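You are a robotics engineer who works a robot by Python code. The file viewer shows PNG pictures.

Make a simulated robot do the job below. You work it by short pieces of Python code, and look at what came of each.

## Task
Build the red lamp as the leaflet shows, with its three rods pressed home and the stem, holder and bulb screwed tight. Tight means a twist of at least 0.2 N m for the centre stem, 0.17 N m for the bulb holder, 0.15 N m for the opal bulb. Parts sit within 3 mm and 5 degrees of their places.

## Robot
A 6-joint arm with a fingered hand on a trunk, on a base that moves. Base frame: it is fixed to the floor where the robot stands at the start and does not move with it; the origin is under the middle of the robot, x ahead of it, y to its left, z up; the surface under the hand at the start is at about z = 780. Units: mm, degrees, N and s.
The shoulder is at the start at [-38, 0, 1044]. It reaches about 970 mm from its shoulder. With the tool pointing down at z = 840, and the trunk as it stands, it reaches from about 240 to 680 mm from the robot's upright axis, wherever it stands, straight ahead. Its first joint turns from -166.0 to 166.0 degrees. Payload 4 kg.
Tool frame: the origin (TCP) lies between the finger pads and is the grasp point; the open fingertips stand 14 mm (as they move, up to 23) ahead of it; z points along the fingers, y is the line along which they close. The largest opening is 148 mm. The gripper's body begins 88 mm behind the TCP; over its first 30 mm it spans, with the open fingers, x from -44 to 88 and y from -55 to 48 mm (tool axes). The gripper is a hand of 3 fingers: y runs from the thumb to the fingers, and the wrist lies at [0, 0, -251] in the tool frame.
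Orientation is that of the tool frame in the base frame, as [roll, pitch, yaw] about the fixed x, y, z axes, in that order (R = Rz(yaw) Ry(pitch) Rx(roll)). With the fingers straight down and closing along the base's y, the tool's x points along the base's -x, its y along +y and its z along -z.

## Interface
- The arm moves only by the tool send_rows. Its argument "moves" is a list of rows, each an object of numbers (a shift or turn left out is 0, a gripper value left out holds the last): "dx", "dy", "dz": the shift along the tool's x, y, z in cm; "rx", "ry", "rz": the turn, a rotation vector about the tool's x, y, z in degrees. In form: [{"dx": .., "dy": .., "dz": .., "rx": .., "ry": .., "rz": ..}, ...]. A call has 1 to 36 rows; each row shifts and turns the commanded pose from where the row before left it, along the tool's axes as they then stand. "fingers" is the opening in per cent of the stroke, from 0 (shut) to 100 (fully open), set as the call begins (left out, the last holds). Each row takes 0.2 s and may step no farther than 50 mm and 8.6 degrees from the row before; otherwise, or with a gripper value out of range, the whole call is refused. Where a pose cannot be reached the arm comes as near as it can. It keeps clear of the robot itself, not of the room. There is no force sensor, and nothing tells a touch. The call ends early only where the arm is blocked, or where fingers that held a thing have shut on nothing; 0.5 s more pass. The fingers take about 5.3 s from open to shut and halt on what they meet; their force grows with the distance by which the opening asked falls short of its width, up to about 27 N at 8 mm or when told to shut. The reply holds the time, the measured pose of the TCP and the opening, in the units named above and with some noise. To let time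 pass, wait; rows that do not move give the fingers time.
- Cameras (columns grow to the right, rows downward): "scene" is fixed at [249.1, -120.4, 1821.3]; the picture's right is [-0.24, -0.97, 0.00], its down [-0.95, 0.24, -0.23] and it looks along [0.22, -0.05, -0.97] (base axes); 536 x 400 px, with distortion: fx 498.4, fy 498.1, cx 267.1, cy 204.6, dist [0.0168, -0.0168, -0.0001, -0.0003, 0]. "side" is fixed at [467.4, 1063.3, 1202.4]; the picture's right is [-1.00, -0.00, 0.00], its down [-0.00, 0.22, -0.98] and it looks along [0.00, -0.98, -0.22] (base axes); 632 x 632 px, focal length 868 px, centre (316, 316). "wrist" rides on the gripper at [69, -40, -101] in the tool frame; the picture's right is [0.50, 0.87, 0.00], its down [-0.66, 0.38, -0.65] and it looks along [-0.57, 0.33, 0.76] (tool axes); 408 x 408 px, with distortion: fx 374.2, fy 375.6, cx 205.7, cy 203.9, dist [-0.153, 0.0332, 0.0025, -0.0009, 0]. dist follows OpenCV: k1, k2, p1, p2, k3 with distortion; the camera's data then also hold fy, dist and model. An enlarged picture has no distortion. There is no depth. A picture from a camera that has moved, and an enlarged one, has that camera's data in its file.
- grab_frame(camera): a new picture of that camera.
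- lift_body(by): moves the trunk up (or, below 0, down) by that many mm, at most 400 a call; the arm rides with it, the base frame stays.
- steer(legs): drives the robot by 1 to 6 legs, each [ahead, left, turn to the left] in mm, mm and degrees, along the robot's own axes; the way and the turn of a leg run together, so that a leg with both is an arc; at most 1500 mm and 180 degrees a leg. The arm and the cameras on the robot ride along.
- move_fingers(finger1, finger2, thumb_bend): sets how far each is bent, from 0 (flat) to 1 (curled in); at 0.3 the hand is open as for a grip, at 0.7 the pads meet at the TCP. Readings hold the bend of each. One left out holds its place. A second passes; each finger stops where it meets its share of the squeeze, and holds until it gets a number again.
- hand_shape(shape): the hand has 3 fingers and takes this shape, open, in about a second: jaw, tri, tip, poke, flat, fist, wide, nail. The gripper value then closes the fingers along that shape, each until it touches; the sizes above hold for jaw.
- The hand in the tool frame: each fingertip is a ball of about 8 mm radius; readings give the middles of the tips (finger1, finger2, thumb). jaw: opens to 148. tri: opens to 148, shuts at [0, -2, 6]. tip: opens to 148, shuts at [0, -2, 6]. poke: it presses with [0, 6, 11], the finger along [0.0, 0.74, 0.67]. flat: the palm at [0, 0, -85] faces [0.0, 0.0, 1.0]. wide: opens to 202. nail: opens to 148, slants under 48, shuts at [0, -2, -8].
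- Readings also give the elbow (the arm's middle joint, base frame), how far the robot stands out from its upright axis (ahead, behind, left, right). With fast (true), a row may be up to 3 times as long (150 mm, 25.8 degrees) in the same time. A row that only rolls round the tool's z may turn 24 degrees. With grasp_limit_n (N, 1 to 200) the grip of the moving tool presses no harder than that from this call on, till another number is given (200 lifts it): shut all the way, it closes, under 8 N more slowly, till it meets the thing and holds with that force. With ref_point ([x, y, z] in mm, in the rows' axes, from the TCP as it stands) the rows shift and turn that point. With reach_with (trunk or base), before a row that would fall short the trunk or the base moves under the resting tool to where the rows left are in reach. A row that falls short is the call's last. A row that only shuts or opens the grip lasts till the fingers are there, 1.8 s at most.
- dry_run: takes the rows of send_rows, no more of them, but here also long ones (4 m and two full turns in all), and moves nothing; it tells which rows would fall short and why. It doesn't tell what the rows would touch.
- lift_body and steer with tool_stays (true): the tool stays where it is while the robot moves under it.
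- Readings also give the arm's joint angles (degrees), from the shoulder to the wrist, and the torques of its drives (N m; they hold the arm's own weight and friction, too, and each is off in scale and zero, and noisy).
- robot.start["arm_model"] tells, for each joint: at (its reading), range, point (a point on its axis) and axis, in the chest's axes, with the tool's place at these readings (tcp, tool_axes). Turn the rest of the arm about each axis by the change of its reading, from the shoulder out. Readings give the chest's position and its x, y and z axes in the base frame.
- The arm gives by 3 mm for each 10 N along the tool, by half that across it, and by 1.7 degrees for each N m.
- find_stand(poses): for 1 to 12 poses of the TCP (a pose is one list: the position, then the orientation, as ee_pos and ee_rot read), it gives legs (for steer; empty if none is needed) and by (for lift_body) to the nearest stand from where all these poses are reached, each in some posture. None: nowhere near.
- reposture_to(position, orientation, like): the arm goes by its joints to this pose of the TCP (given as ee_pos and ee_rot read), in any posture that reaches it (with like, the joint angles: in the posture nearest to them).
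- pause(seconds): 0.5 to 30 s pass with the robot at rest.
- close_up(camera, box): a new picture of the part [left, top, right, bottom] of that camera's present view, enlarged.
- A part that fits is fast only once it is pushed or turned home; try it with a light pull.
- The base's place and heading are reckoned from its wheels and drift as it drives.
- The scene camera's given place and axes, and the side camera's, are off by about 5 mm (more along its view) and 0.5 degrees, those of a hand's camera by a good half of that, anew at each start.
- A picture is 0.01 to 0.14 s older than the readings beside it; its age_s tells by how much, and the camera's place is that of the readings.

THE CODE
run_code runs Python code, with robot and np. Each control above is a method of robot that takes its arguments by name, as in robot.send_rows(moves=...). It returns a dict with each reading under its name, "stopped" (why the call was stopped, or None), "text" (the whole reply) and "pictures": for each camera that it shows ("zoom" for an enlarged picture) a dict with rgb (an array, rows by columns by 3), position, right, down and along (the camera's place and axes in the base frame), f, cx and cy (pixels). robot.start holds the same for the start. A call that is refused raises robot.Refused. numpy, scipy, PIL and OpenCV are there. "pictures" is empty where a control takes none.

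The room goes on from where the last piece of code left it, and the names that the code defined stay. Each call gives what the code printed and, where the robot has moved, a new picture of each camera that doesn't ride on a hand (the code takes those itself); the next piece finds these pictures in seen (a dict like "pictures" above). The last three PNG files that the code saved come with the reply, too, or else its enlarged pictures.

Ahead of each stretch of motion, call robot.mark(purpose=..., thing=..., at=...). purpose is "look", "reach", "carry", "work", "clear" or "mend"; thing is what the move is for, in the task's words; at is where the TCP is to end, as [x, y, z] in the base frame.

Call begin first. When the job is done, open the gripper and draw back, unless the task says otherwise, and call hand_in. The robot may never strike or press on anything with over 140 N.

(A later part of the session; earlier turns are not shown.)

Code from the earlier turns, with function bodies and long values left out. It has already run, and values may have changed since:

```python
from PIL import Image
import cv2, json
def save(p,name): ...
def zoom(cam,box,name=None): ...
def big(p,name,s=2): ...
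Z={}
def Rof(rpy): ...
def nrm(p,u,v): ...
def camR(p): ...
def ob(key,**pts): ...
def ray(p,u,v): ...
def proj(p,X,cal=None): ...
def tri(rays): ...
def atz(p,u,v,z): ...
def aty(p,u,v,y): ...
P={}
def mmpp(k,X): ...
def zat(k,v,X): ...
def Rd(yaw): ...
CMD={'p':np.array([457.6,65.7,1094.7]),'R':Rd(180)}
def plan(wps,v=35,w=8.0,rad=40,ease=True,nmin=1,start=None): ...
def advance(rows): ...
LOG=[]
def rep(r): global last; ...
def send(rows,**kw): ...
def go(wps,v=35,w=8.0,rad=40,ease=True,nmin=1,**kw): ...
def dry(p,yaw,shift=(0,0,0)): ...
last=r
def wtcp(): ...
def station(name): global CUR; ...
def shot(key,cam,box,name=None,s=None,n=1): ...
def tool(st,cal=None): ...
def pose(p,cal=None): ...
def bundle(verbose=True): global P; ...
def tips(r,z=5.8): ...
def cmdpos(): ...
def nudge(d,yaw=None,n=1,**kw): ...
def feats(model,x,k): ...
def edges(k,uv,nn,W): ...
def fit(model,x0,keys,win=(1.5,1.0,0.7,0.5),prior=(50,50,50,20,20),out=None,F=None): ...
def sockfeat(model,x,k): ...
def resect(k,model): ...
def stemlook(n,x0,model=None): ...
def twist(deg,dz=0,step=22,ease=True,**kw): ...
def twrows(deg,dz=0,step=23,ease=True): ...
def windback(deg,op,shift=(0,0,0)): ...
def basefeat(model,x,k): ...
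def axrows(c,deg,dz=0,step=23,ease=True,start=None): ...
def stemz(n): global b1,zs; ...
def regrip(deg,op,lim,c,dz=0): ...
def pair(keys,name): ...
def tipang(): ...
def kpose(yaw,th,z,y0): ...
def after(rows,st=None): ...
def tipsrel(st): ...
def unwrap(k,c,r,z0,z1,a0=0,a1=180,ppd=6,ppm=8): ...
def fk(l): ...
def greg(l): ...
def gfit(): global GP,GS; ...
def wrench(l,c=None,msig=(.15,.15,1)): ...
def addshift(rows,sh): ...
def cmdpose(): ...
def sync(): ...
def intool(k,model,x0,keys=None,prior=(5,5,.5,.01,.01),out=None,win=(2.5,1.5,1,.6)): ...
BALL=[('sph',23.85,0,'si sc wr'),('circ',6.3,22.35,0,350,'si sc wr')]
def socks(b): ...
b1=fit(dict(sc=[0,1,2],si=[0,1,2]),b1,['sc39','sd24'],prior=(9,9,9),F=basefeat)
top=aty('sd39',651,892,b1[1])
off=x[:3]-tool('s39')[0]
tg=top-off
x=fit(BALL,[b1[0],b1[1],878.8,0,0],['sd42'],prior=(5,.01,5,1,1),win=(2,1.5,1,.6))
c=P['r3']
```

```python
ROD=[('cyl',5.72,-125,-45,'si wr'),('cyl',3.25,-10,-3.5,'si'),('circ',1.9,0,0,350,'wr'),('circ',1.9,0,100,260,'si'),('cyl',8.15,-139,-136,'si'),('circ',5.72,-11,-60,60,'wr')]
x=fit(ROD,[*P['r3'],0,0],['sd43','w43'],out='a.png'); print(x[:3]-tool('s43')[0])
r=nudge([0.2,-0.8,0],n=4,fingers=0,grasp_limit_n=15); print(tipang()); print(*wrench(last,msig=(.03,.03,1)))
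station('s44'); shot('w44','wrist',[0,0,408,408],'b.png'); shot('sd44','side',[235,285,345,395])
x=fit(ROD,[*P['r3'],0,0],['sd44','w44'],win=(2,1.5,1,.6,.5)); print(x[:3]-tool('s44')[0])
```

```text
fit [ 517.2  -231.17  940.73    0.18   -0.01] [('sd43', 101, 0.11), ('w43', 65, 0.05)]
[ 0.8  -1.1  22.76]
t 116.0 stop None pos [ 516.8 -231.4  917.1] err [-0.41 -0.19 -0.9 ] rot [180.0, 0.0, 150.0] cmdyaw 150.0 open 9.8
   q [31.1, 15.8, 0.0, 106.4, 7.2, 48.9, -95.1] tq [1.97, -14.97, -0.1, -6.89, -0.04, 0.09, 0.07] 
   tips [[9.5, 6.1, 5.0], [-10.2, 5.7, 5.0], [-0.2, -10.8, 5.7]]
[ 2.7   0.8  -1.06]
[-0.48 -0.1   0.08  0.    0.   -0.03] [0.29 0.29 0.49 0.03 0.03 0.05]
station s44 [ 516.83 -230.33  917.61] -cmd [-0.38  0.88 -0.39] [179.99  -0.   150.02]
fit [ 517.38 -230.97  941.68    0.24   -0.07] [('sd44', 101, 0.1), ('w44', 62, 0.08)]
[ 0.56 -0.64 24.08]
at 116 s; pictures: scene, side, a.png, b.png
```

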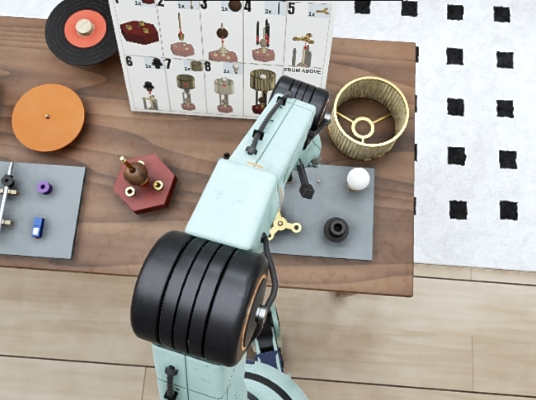

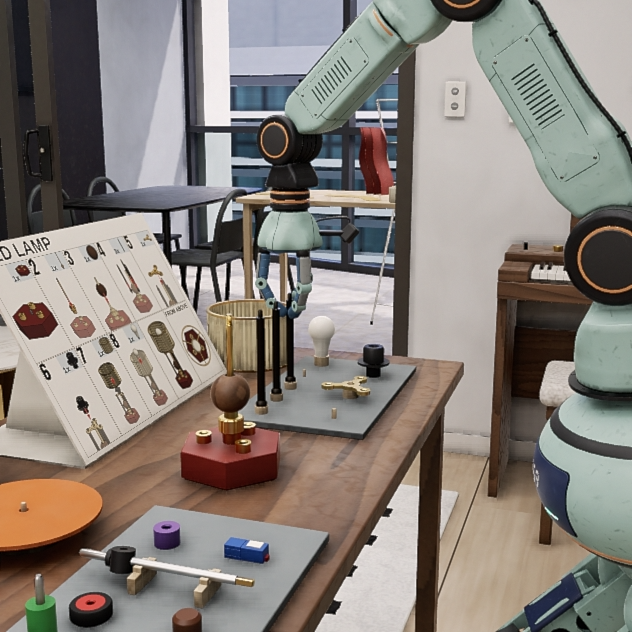

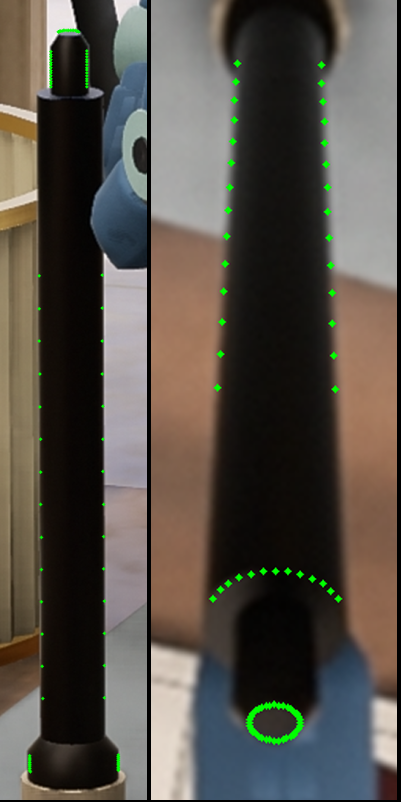

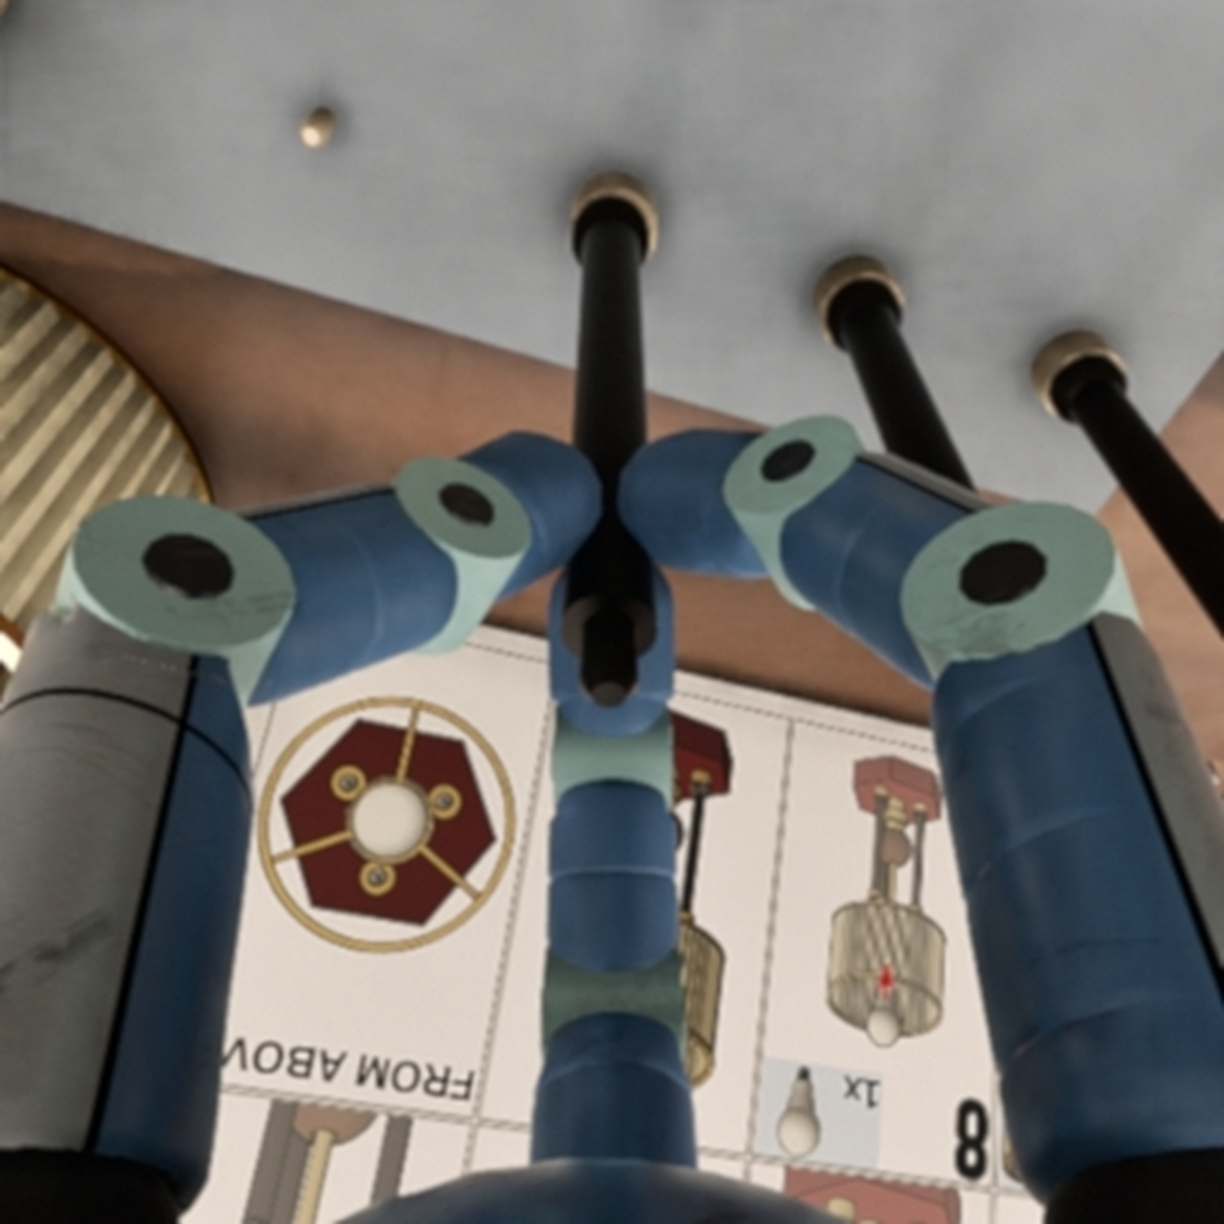

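```python
sync(); c=CMD['p']; S=socks(b1); s=S[0]
robot.mark(purpose='carry',thing='rod',at=[float(s[0]),float(s[1]),946])
r=go([([c[0],c[1],975],None),([570,-212,985],None),([606,-110,985],None),([626,40,980],None),([s[0]+1.5,s[1],964],None)],v=32,rad=25)
def rodlook(n,i,x0=None,out='b.png'):
    station('s%s'%n); k='%s'%n
    shot('w'+k,'wrist',[0,0,408,408]); shot('sd'+k,'side',[175,365,280,470],'a.png'); shot('sdb'+k,'side',[175,290,280,395]); shot('sc'+k,'scene',[98,141,187,207])
    if WS: resect('w'+k,[(socks(b1)[j],9.55) for j in WS])
    t=tool('s%s'%n)[0]
    x=fit(ROD,x0 if x0 is not None else [*(t+rodoff),*rodtilt],['sd'+k,'sdb'+k,'w'+k],win=(2.5,1.5,1,.6,.5),out=out)
    a=np.r_[np.tan(np.radians(x[3:])),1]; foot=x[:3]-150*a/np.linalg.norm(a)
    print('top-tcp',x[:3]-t,'foot-socket',foot-socks(b1)[i],'F',wrench(last,msig=(.03,.03,1))[0])
    return x,foot,t
rodoff=np.array([.5,-.3,24]);rodtilt=[0,0];WS=[1,2]
x,foot,t=rodlook(45,0)
```

```text
sync [-0.43  0.4   0.23]
t 119.5 stop None pos [614.7  65.4 963.9] err [ 1.45  0.44 -0.1 ] rot [180.0, 0.1, 150.0] cmdyaw 150.0 open 9.8
   q [-7.5, 16.6, 0.0, 94.1, -1.8, 58.8, -51.5] tq [0.52, -15.77, 0.53, -7.99, 0.06, -0.12, -0.06] 
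   tips [[9.5, 6.1, 5.0], [-10.2, 5.7, 5.0], [-0.2, -10.8, 5.7]]
station s45 [615.21  64.66 964.09] -cmd [ 1.95 -0.3   0.09] [179.97   0.19 150.02]
numpy/_core/fromnumeric.py:3860: RuntimeWarning: Mean of empty slice.
  return _methods._mean(a, axis=axis, dtype=dtype,
numpy/_core/_methods.py:144: RuntimeWarning: invalid value encountered in scalar divide
  ret = ret.dtype.type(ret / rcount)
fit [0. 0. 0.] [('w45', 0, nan)]
tcp [615.21  64.66 964.09] cmd [613.25  64.96 964.  ]
fit [616.16  64.13 987.68   0.09  -0.64] [('sd45', 46, 0.18), ('sdb45', 67, 0.1), ('w45', 47, 0.07)]
top-tcp [ 0.95 -0.53 23.59] foot-socket [ 4.16  0.86 10.9 ] F [ 0.62  0.16 -0.6   0.01  0.01  0.07]
at 120 s; pictures: scene, side, a.png, b.png
```

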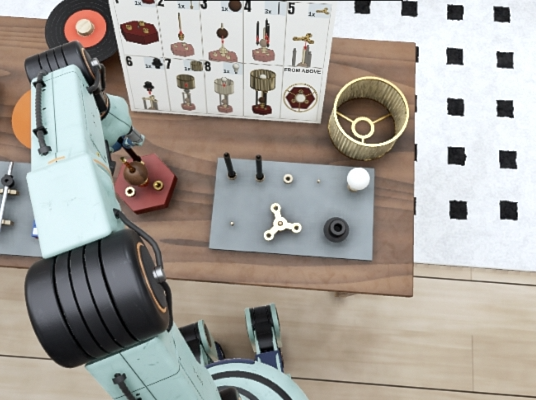

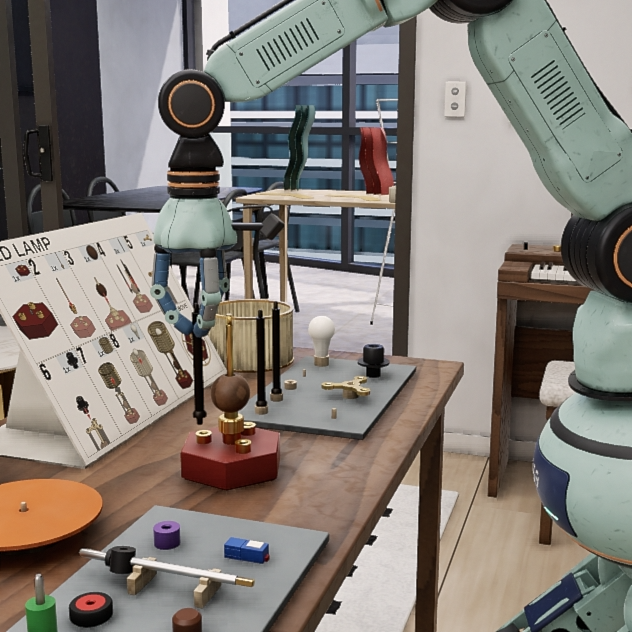

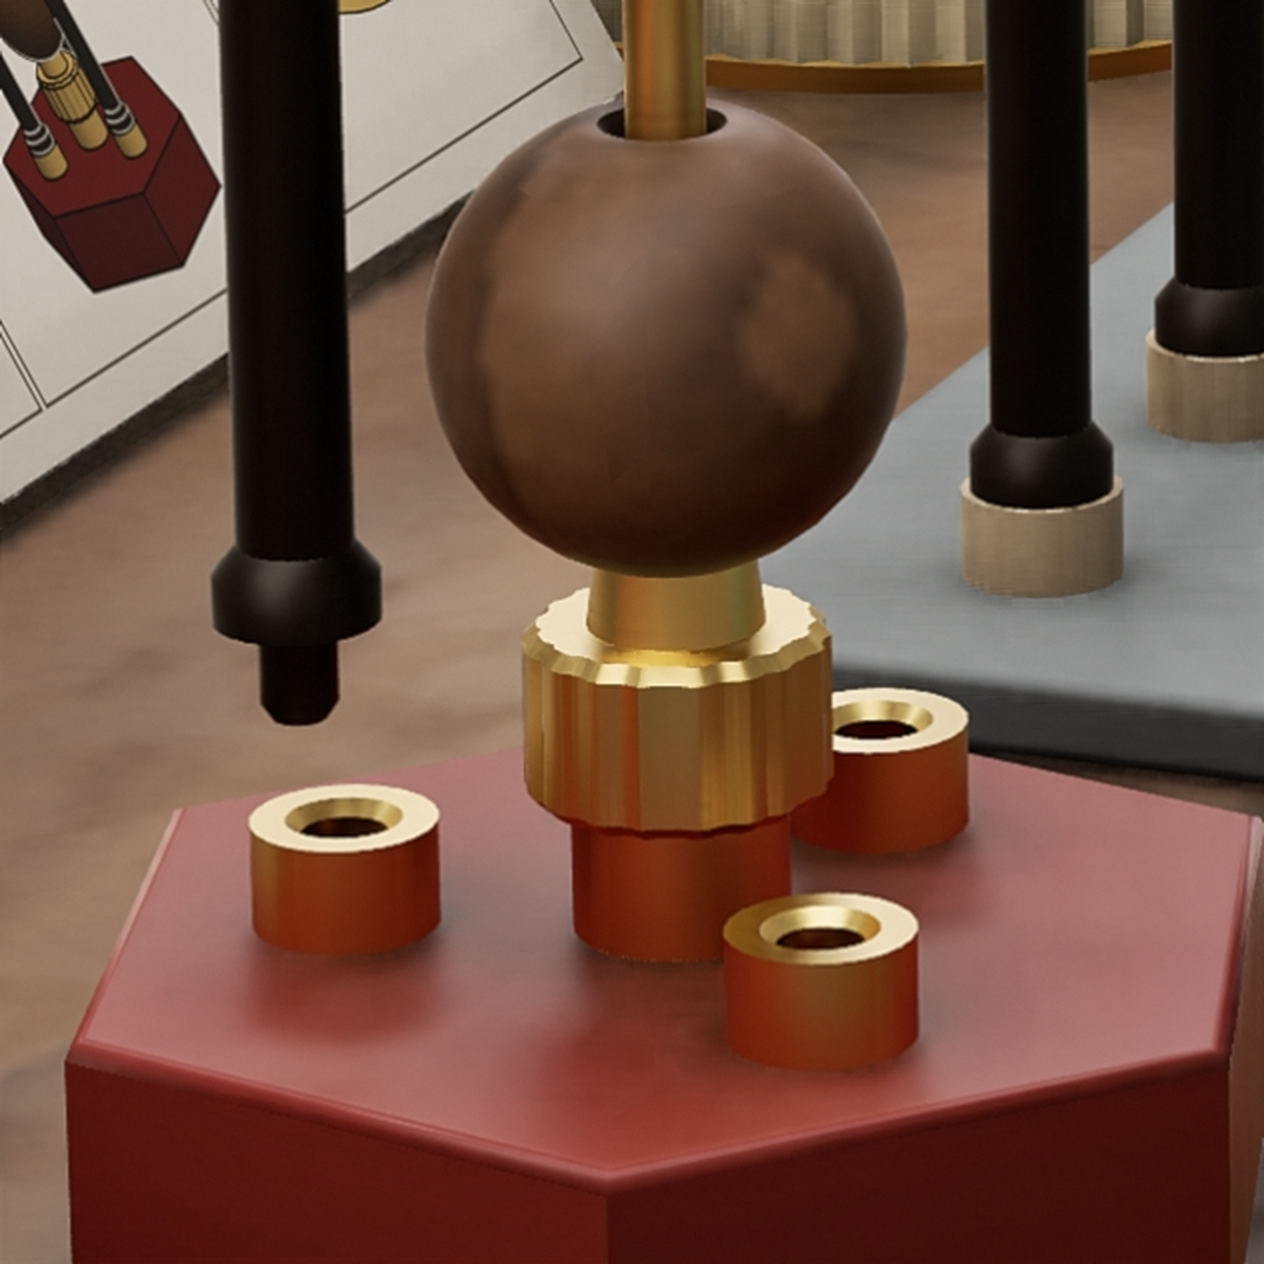

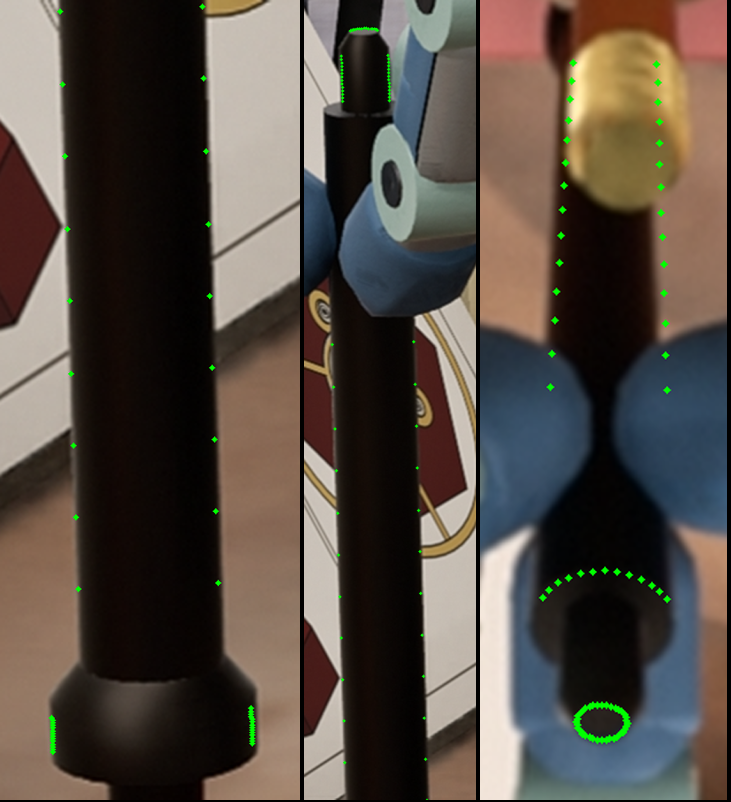

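```python
big(Z['w45'],'a.png',3); big(Z['sc45'],'b.png',2)
print(proj('w45',[top,[b1[0],b1[1],878]]))
```

```text
[[619.55 330.06]
 [616.93  76.87]]
at 120 s; pictures: a.png, b.png
```

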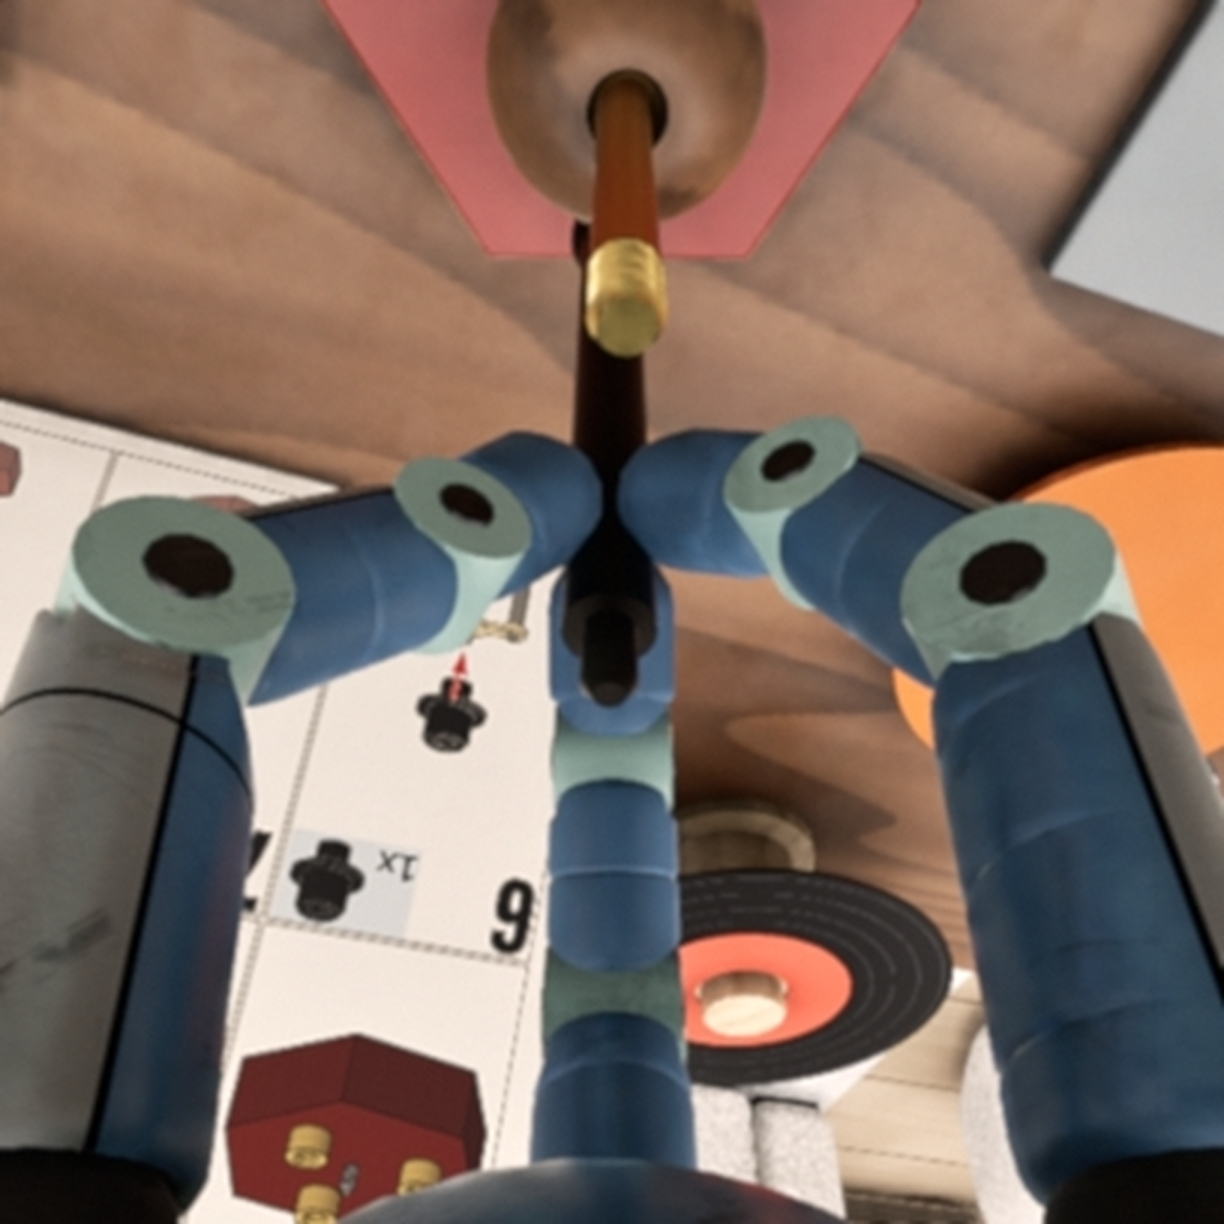

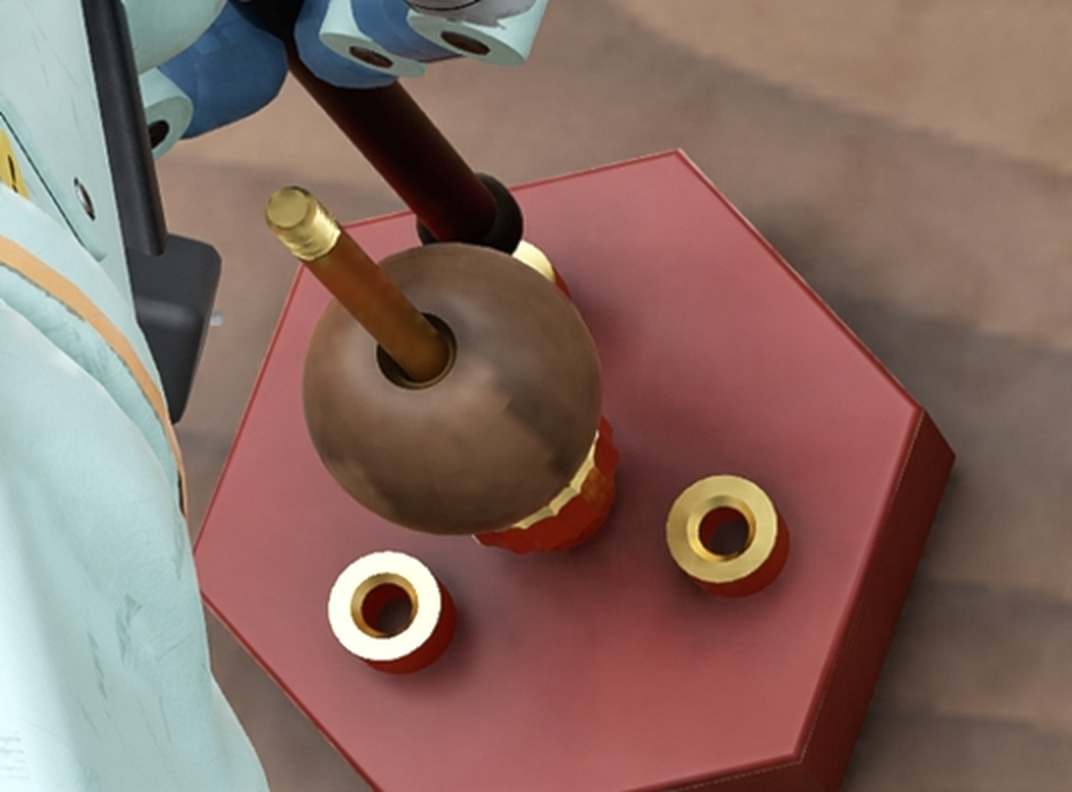

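```python
import warnings; warnings.filterwarnings('ignore')
print(tri([ray('sc45',290,206),ray('sd39',651,892)]),[zat('sd45',v,x) for v in (718,617,585)],79*mmpp('sd45',foot),170*mmpp('sd45',foot))
RODA=[('cyl',5.72,-125,-45,'si'),('cyl',5.72,-125,-70,'sc'),('cyl',5.72,-75,-52,'wr'),('cyl',3.25,-10,-3.5,'si'),('circ',1.9,0,0,350,'wr'),('circ',1.9,0,100,260,'si'),('cyl',8.5,-139.5,-136.5,'si'),('circ',5.72,-11,-60,60,'wr'),('circ',8.5,-140,-70,70,'si')]
RODB=[f for f in RODA if f!=('cyl',5.72,-75,-52,'wr')]+[('cyl',5.72,-125,-52,'wr')]
def stemtop(): return np.array([b1[0],b1[1],975.1])
def rodlook(n,i,x0=None,out='b.png',sc=True):
    station('s%s'%n); k='%s'%n
    shot('w'+k,'wrist',[0,0,408,408]); shot('sd'+k,'side',[175,365,280,470],'a.png'); shot('sdb'+k,'side',[175,290,280,395]); shot('sc'+k,'scene',[98,141,187,207])
    if i==0: resect('w'+k,[(stemtop(),2.85)])
    elif WS: resect('w'+k,[(socks(b1)[j],9.55) for j in WS])
    t=tool('s%s'%n)[0]
    x=fit(RODA if i==0 else RODB,x0 if x0 is not None else [*(t+rodoff),*rodtilt],['sd'+k,'sdb'+k,'w'+k]+['sc'+k]*sc,win=(2,1.5,1,.6,.5),out=out)
    a=np.r_[np.tan(np.radians(x[3:])),1]; foot=x[:3]-150*a/np.linalg.norm(a)
    print('top-tcp',x[:3]-t,'foot-socket',foot-socks(b1)[i],'F',wrench(last,msig=(.03,.03,1))[0])
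    return x,foot,t
x,foot,t=rodlook(45,0)
sync()
tg=t+(S[0]+[0,0,1.0]-foot); tg[:2]-=0.5*(t-CMD['p'])[:2]; print(tg)
rodoff=x[:3]-t; rodtilt=list(x[3:])
r=go([(tg,None)],v=5,ease=False)
x,foot,t=rodlook(46,0)
```

```text
(array([577.76,  64.8 , 974.99]), [0.012045142114872915, 0.01204514211530033]) [837.1, 847.9, 851.2] 7.951410244689152 17.110629640470325
station s45 [615.21  64.66 964.09] -cmd [ 1.95 -0.3   0.09] [179.97   0.19 150.02]
fit [-0.1   0.57  0.01] [('w45', 23, 0.08)]
tcp [615.31  64.09 964.08] cmd [613.25  64.96 964.  ]
fit [616.32  63.51 987.56   0.09   0.06] [('sd45', 56, 0.09), ('sdb45', 68, 0.16), ('w45', 63, 0.03), ('sc45', 28, 0.25)]
top-tcp [ 1.02 -0.58 23.48] foot-socket [ 4.33 -1.61 10.77] F [ 0.62  0.16 -0.6   0.01  0.01  0.07]
sync [ 0.32 -0.1  -0.17]
[610.11  66.09 954.31]
t 120.4 stop None pos [609.8  66.7 955.4] err [-0.31  0.61  1.09] rot [179.9, 0.1, 150.0] cmdyaw 150.0 open 9.8
   q [-7.7, 16.7, 0.0, 95.7, -1.7, 57.1, -51.2] tq [0.08, -16.78, -0.11, -7.72, -0.07, 0.06, 0.04] 
   tips [[9.5, 6.1, 5.0], [-10.2, 5.7, 5.0], [-0.2, -10.8, 5.7]]
station s46 [610.42  66.87 954.83] -cmd [0.32 0.78 0.51] [179.84   0.09 150.02]
fit [-0.9  -0.03  0.04] [('w46', 27, 0.1)]
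tcp [611.33  66.91 954.78] cmd [610.11  66.09 954.31]
fit [612.1   66.33 978.51   0.11  -0.01] [('sd46', 58, 0.1), ('sdb46', 65, 0.15), ('w46', 57, 0.08), ('sc46', 25, 0.18)]
top-tcp [ 0.77 -0.58 23.73] foot-socket [0.05 1.4  1.72] F [-0.18 -0.36  1.17 -0.    0.    0.01]
at 120 s; pictures: scene, side, a.png, b.png
```

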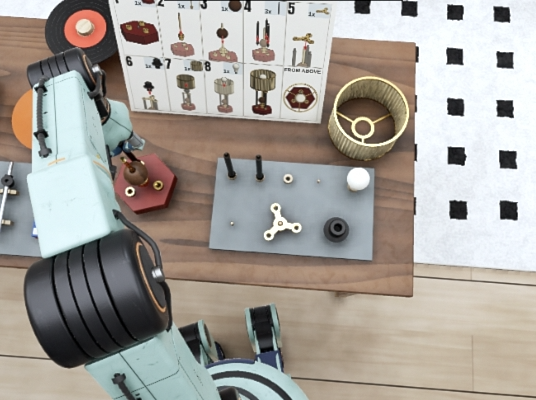

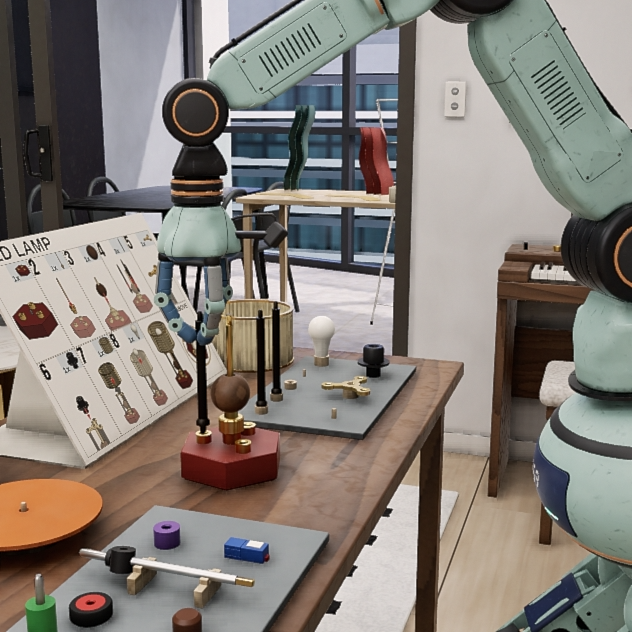

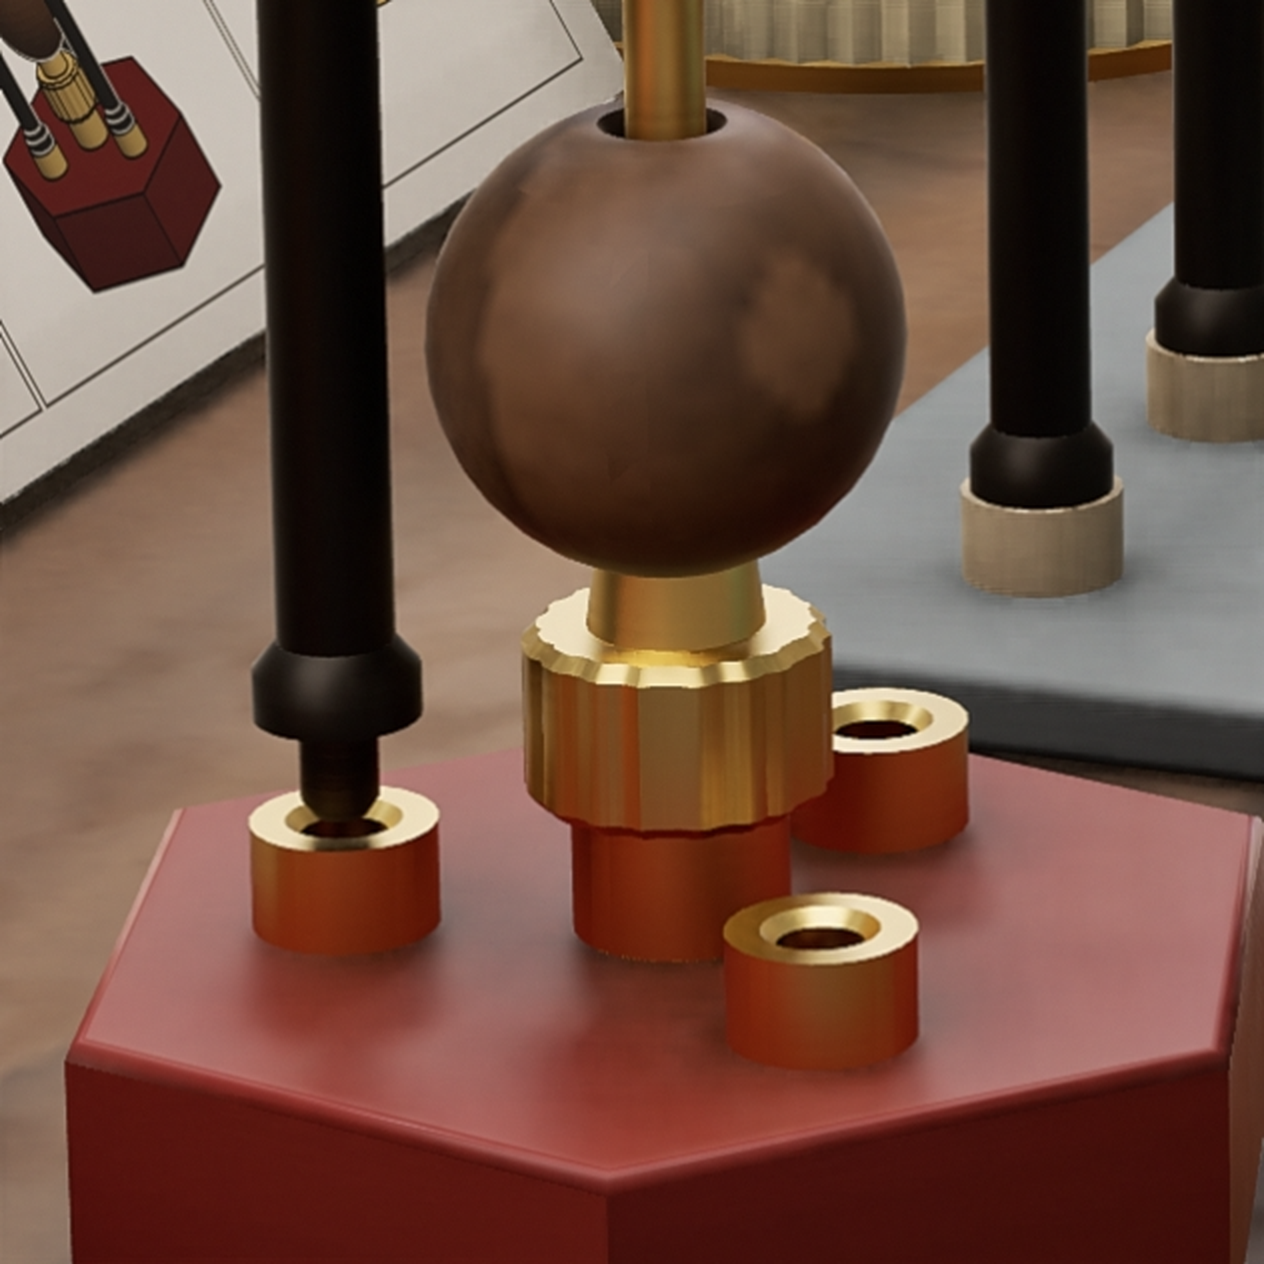

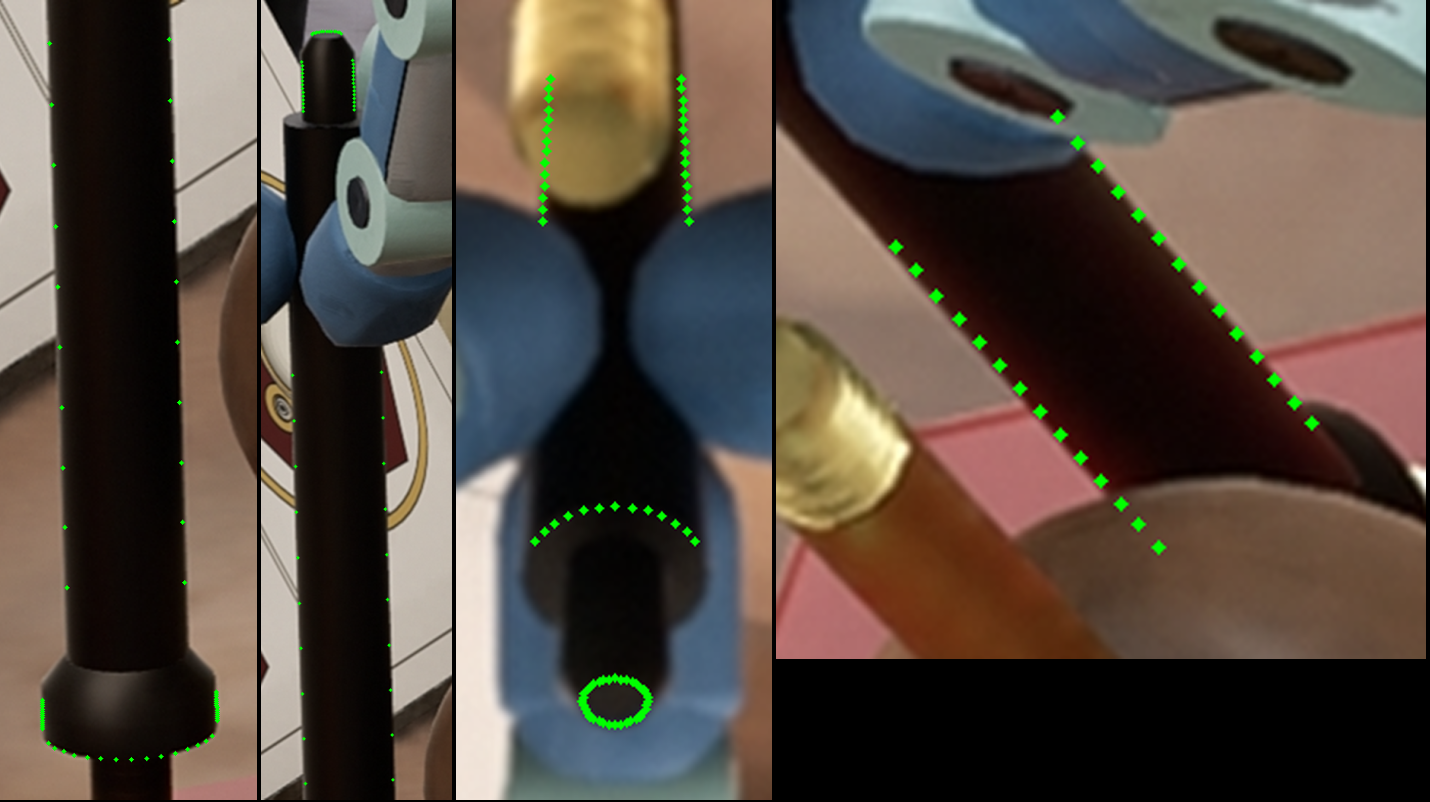

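```python
robot.mark(purpose='work',thing='rod',at=[611,65,941])
c=CMD['p']+[0.2,-0.9,0]
r=go([(c+[0,0,-4],None),(c+[0,0,-13.5],None)],v=2.8,rad=1,ease=False,grasp_limit_n=20)
x,foot,t=rodlook(47,0); print('gap',x[2]-139.8-S[0][2])
```

```text
t 121.7 stop None pos [610.5  65.8 944. ] err [0.19 0.61 3.19] rot [179.9, 0.1, 150.0] cmdyaw 150.0 open 10.3
   q [-7.6, 17.5, 0.0, 96.6, -1.7, 55.4, -51.4] tq [-0.4, -14.47, -0.22, -6.18, 0.13, 0.11, 0.02] 
   tips [[9.5, 6.1, 5.0], [-10.2, 5.7, 5.0], [0.3, -9.6, 3.4]]
station s47 [611.1   65.45 943.9 ] -cmd [0.79 0.26 3.08] [179.89   0.14 150.01]
fit [ 1.32 -0.45  0.06] [('w47', 27, 0.11)]
tcp [609.78  65.9  943.84] cmd [610.31  65.19 940.81]
fit [611.63  65.69 966.95   0.08   0.17] [('sd47', 67, 0.09), ('sdb47', 61, 0.21), ('w47', 61, 0.2), ('sc47', 22, 0.34)]
top-tcp [ 1.85 -0.21 23.11] foot-socket [-0.33  0.28 -9.84] F [-0.5   0.61 -3.41 -0.    0.    0.03]
gap 0.3578320100368728
at 122 s; pictures: scene, side, a.png, b.png
```

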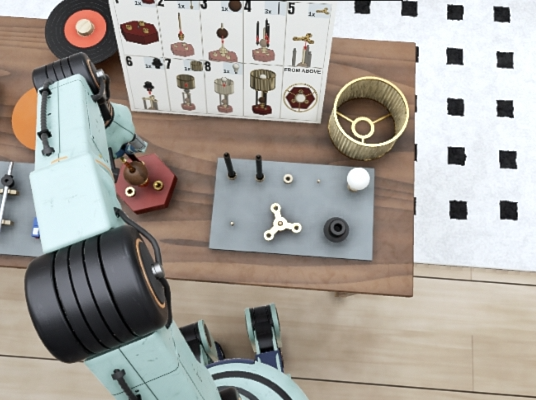

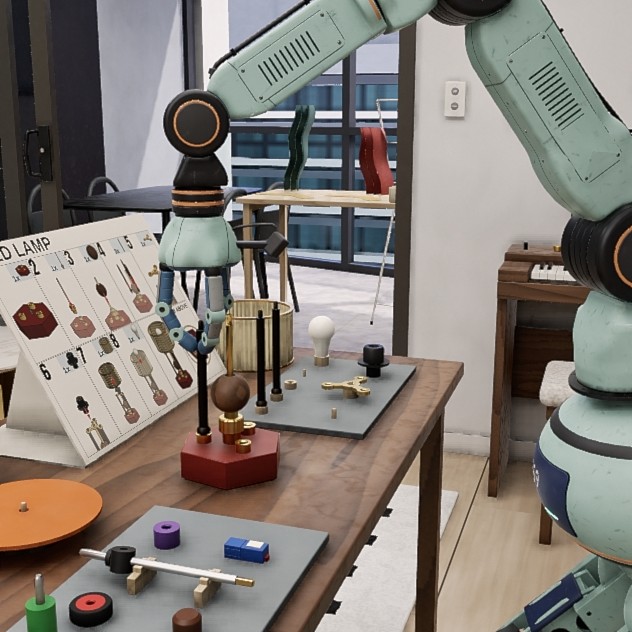

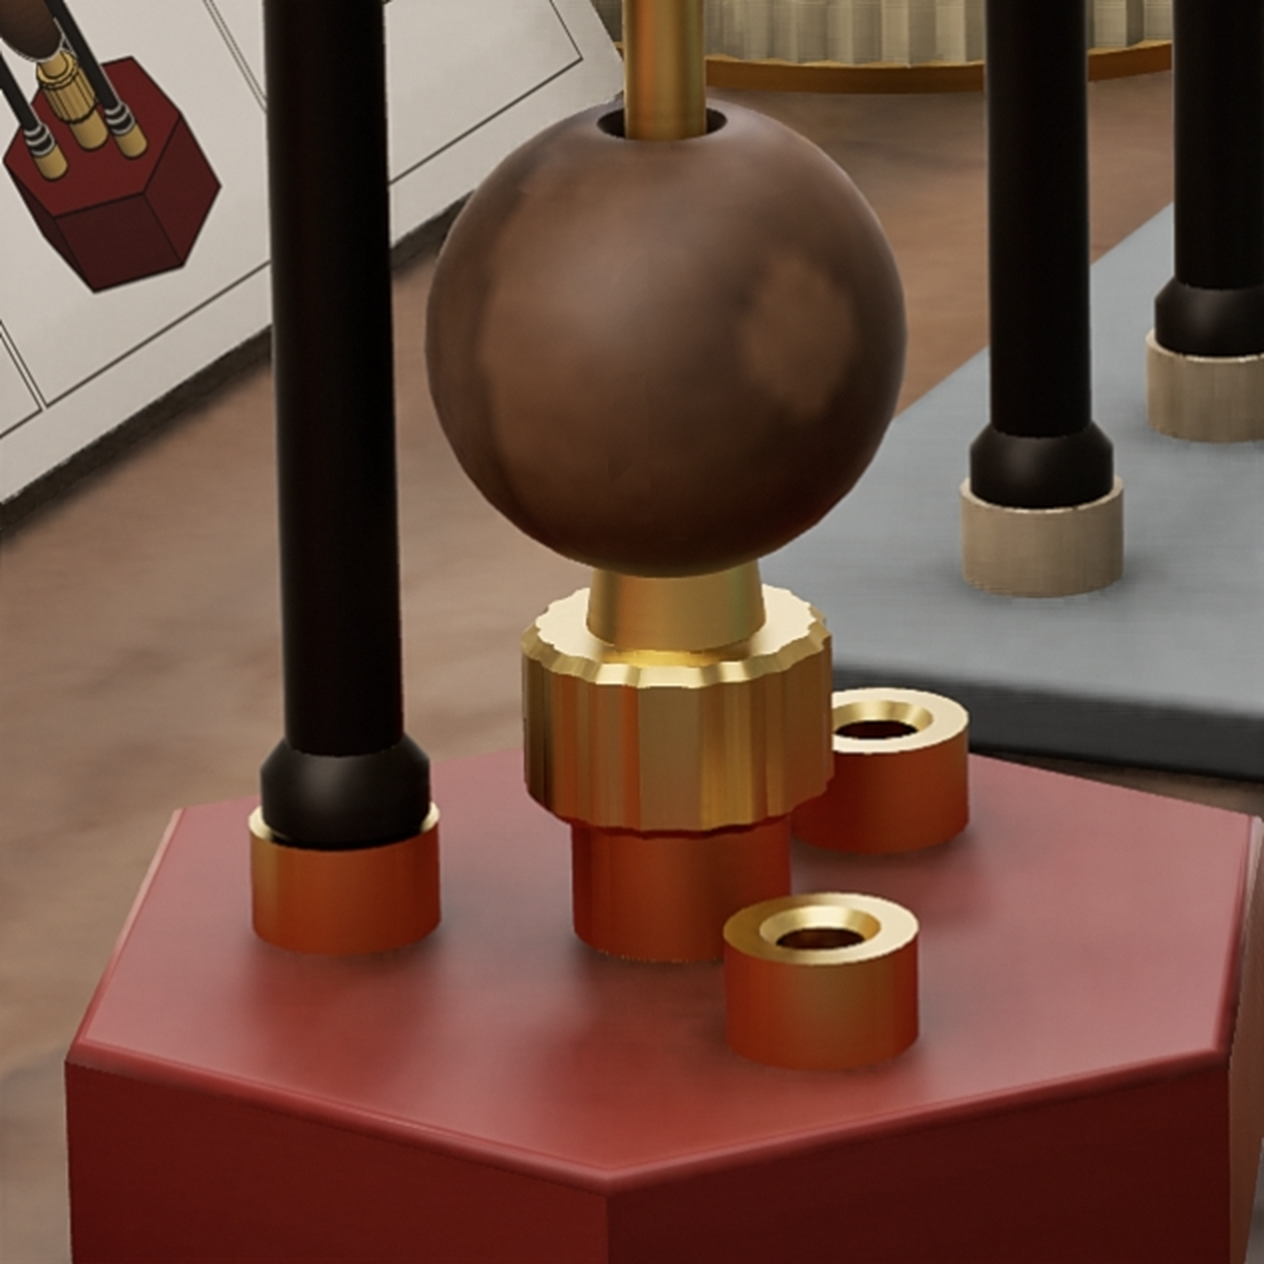

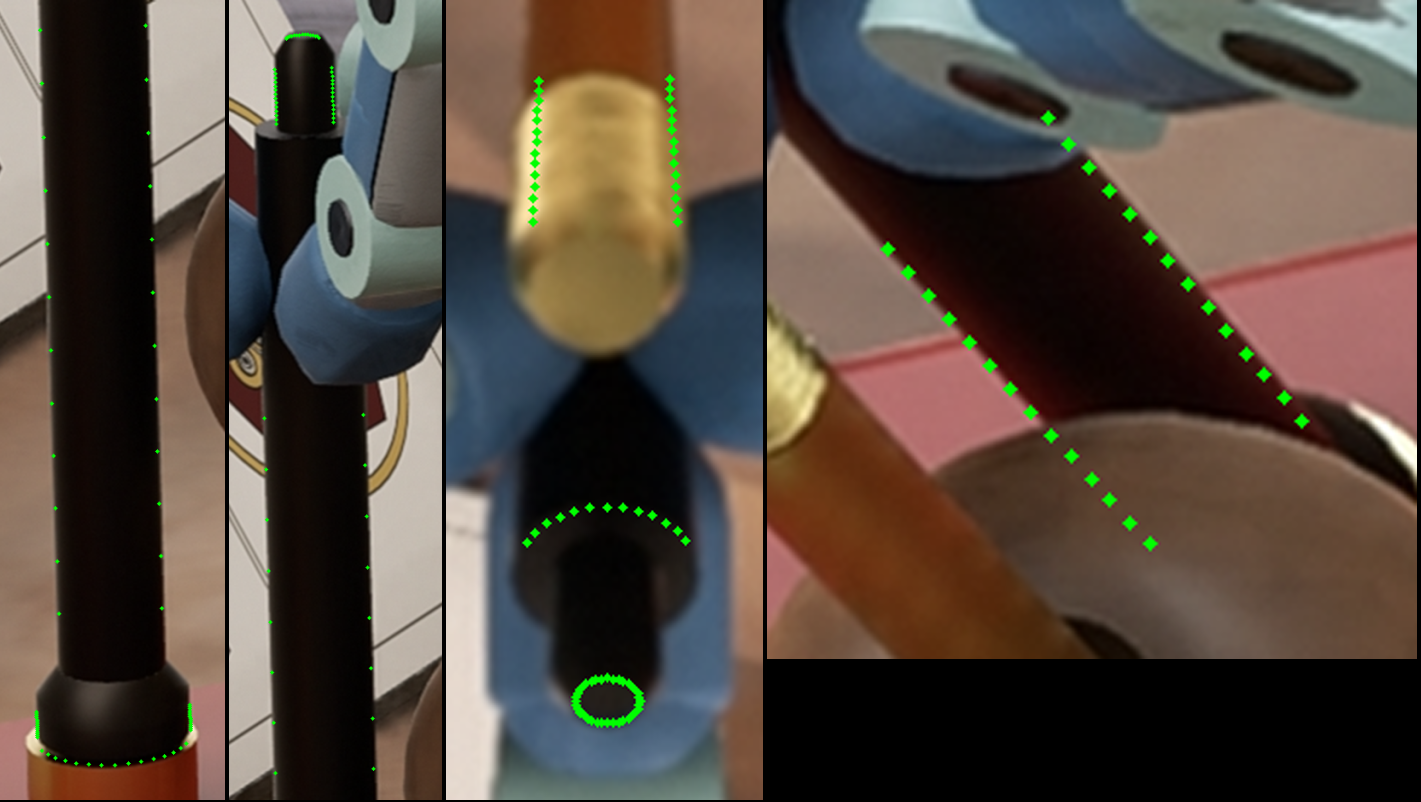

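```python
r=nudge([0.2,0,-5],n=3)
def rodz(k,c):
    zs=np.arange(960,975,.05); uv=proj(k,np.c_[np.full_like(zs,c[0]),np.full_like(zs,c[1]),zs]); return uv
def strip(keys,c,zlo,zhi,name,hw=13,ppm=14):
    T=[]
    for k in keys:
        X,Zz=np.meshgrid(np.arange(hw,-hw,-1/ppm),np.arange(zhi,zlo,-1/ppm))
        uv=proj(k,np.stack([c[0]+X,c[1]+0*X,Zz],-1)); uv=((uv+.5)/Z[k]['s']-.5).astype(np.float32)
        im=cv2.remap((255*(Z[k]['rgb']/255)**.6).astype(np.uint8),uv[...,0],uv[...,1],cv2.INTER_CUBIC)
        for z in range(int(zlo)+1,int(zhi)+1):
            y=int((zhi-z)*ppm); cv2.line(im,(0,y),(14 if z%5==0 else 6,y),(0,255,0),1)
        T.append(im)
    Image.fromarray(np.hstack(T)).save(name)
x,foot,t=rodlook(48,0,x0=x); print(tipang())
strip(['sd47','sd48'],S[0],818,840,'b.png')
```

```text
t 122.4 stop None pos [610.9  65.8 940.8] err [0.39 0.61 4.99] rot [179.8, 0.4, 150.0] cmdyaw 150.0 open 11.2
   q [-7.6, 17.6, 0.0, 96.7, -1.8, 55.0, -51.3] tq [-1.47, -7.43, 0.46, -1.19, 0.5, 0.22, 0.06] 
   tips [[9.5, 6.1, 5.0], [-10.0, 5.2, 4.1], [0.4, -11.2, 3.5]]
station s48 [611.47  65.7  941.29] -cmd [0.97 0.51 5.47] [179.8    0.38 149.98]
fit [ 0.53 -0.12  0.05] [('w48', 26, 0.06)]
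tcp [610.94  65.82 941.23] cmd [610.51  65.19 935.81]
fit [611.7   65.18 966.4   -0.04   0.16] [('sd48', 67, 0.06), ('sdb48', 61, 0.21), ('w48', 46, 0.08), ('sc48', 22, 0.14)]
top-tcp [ 0.75 -0.64 25.16] foot-socket [  0.04  -0.19 -10.4 ] F [ -1.25   2.4  -17.45  -0.01  -0.     0.01]
[2.7  2.53 2.05]
at 122 s; pictures: scene, side, a.png, b.png
```

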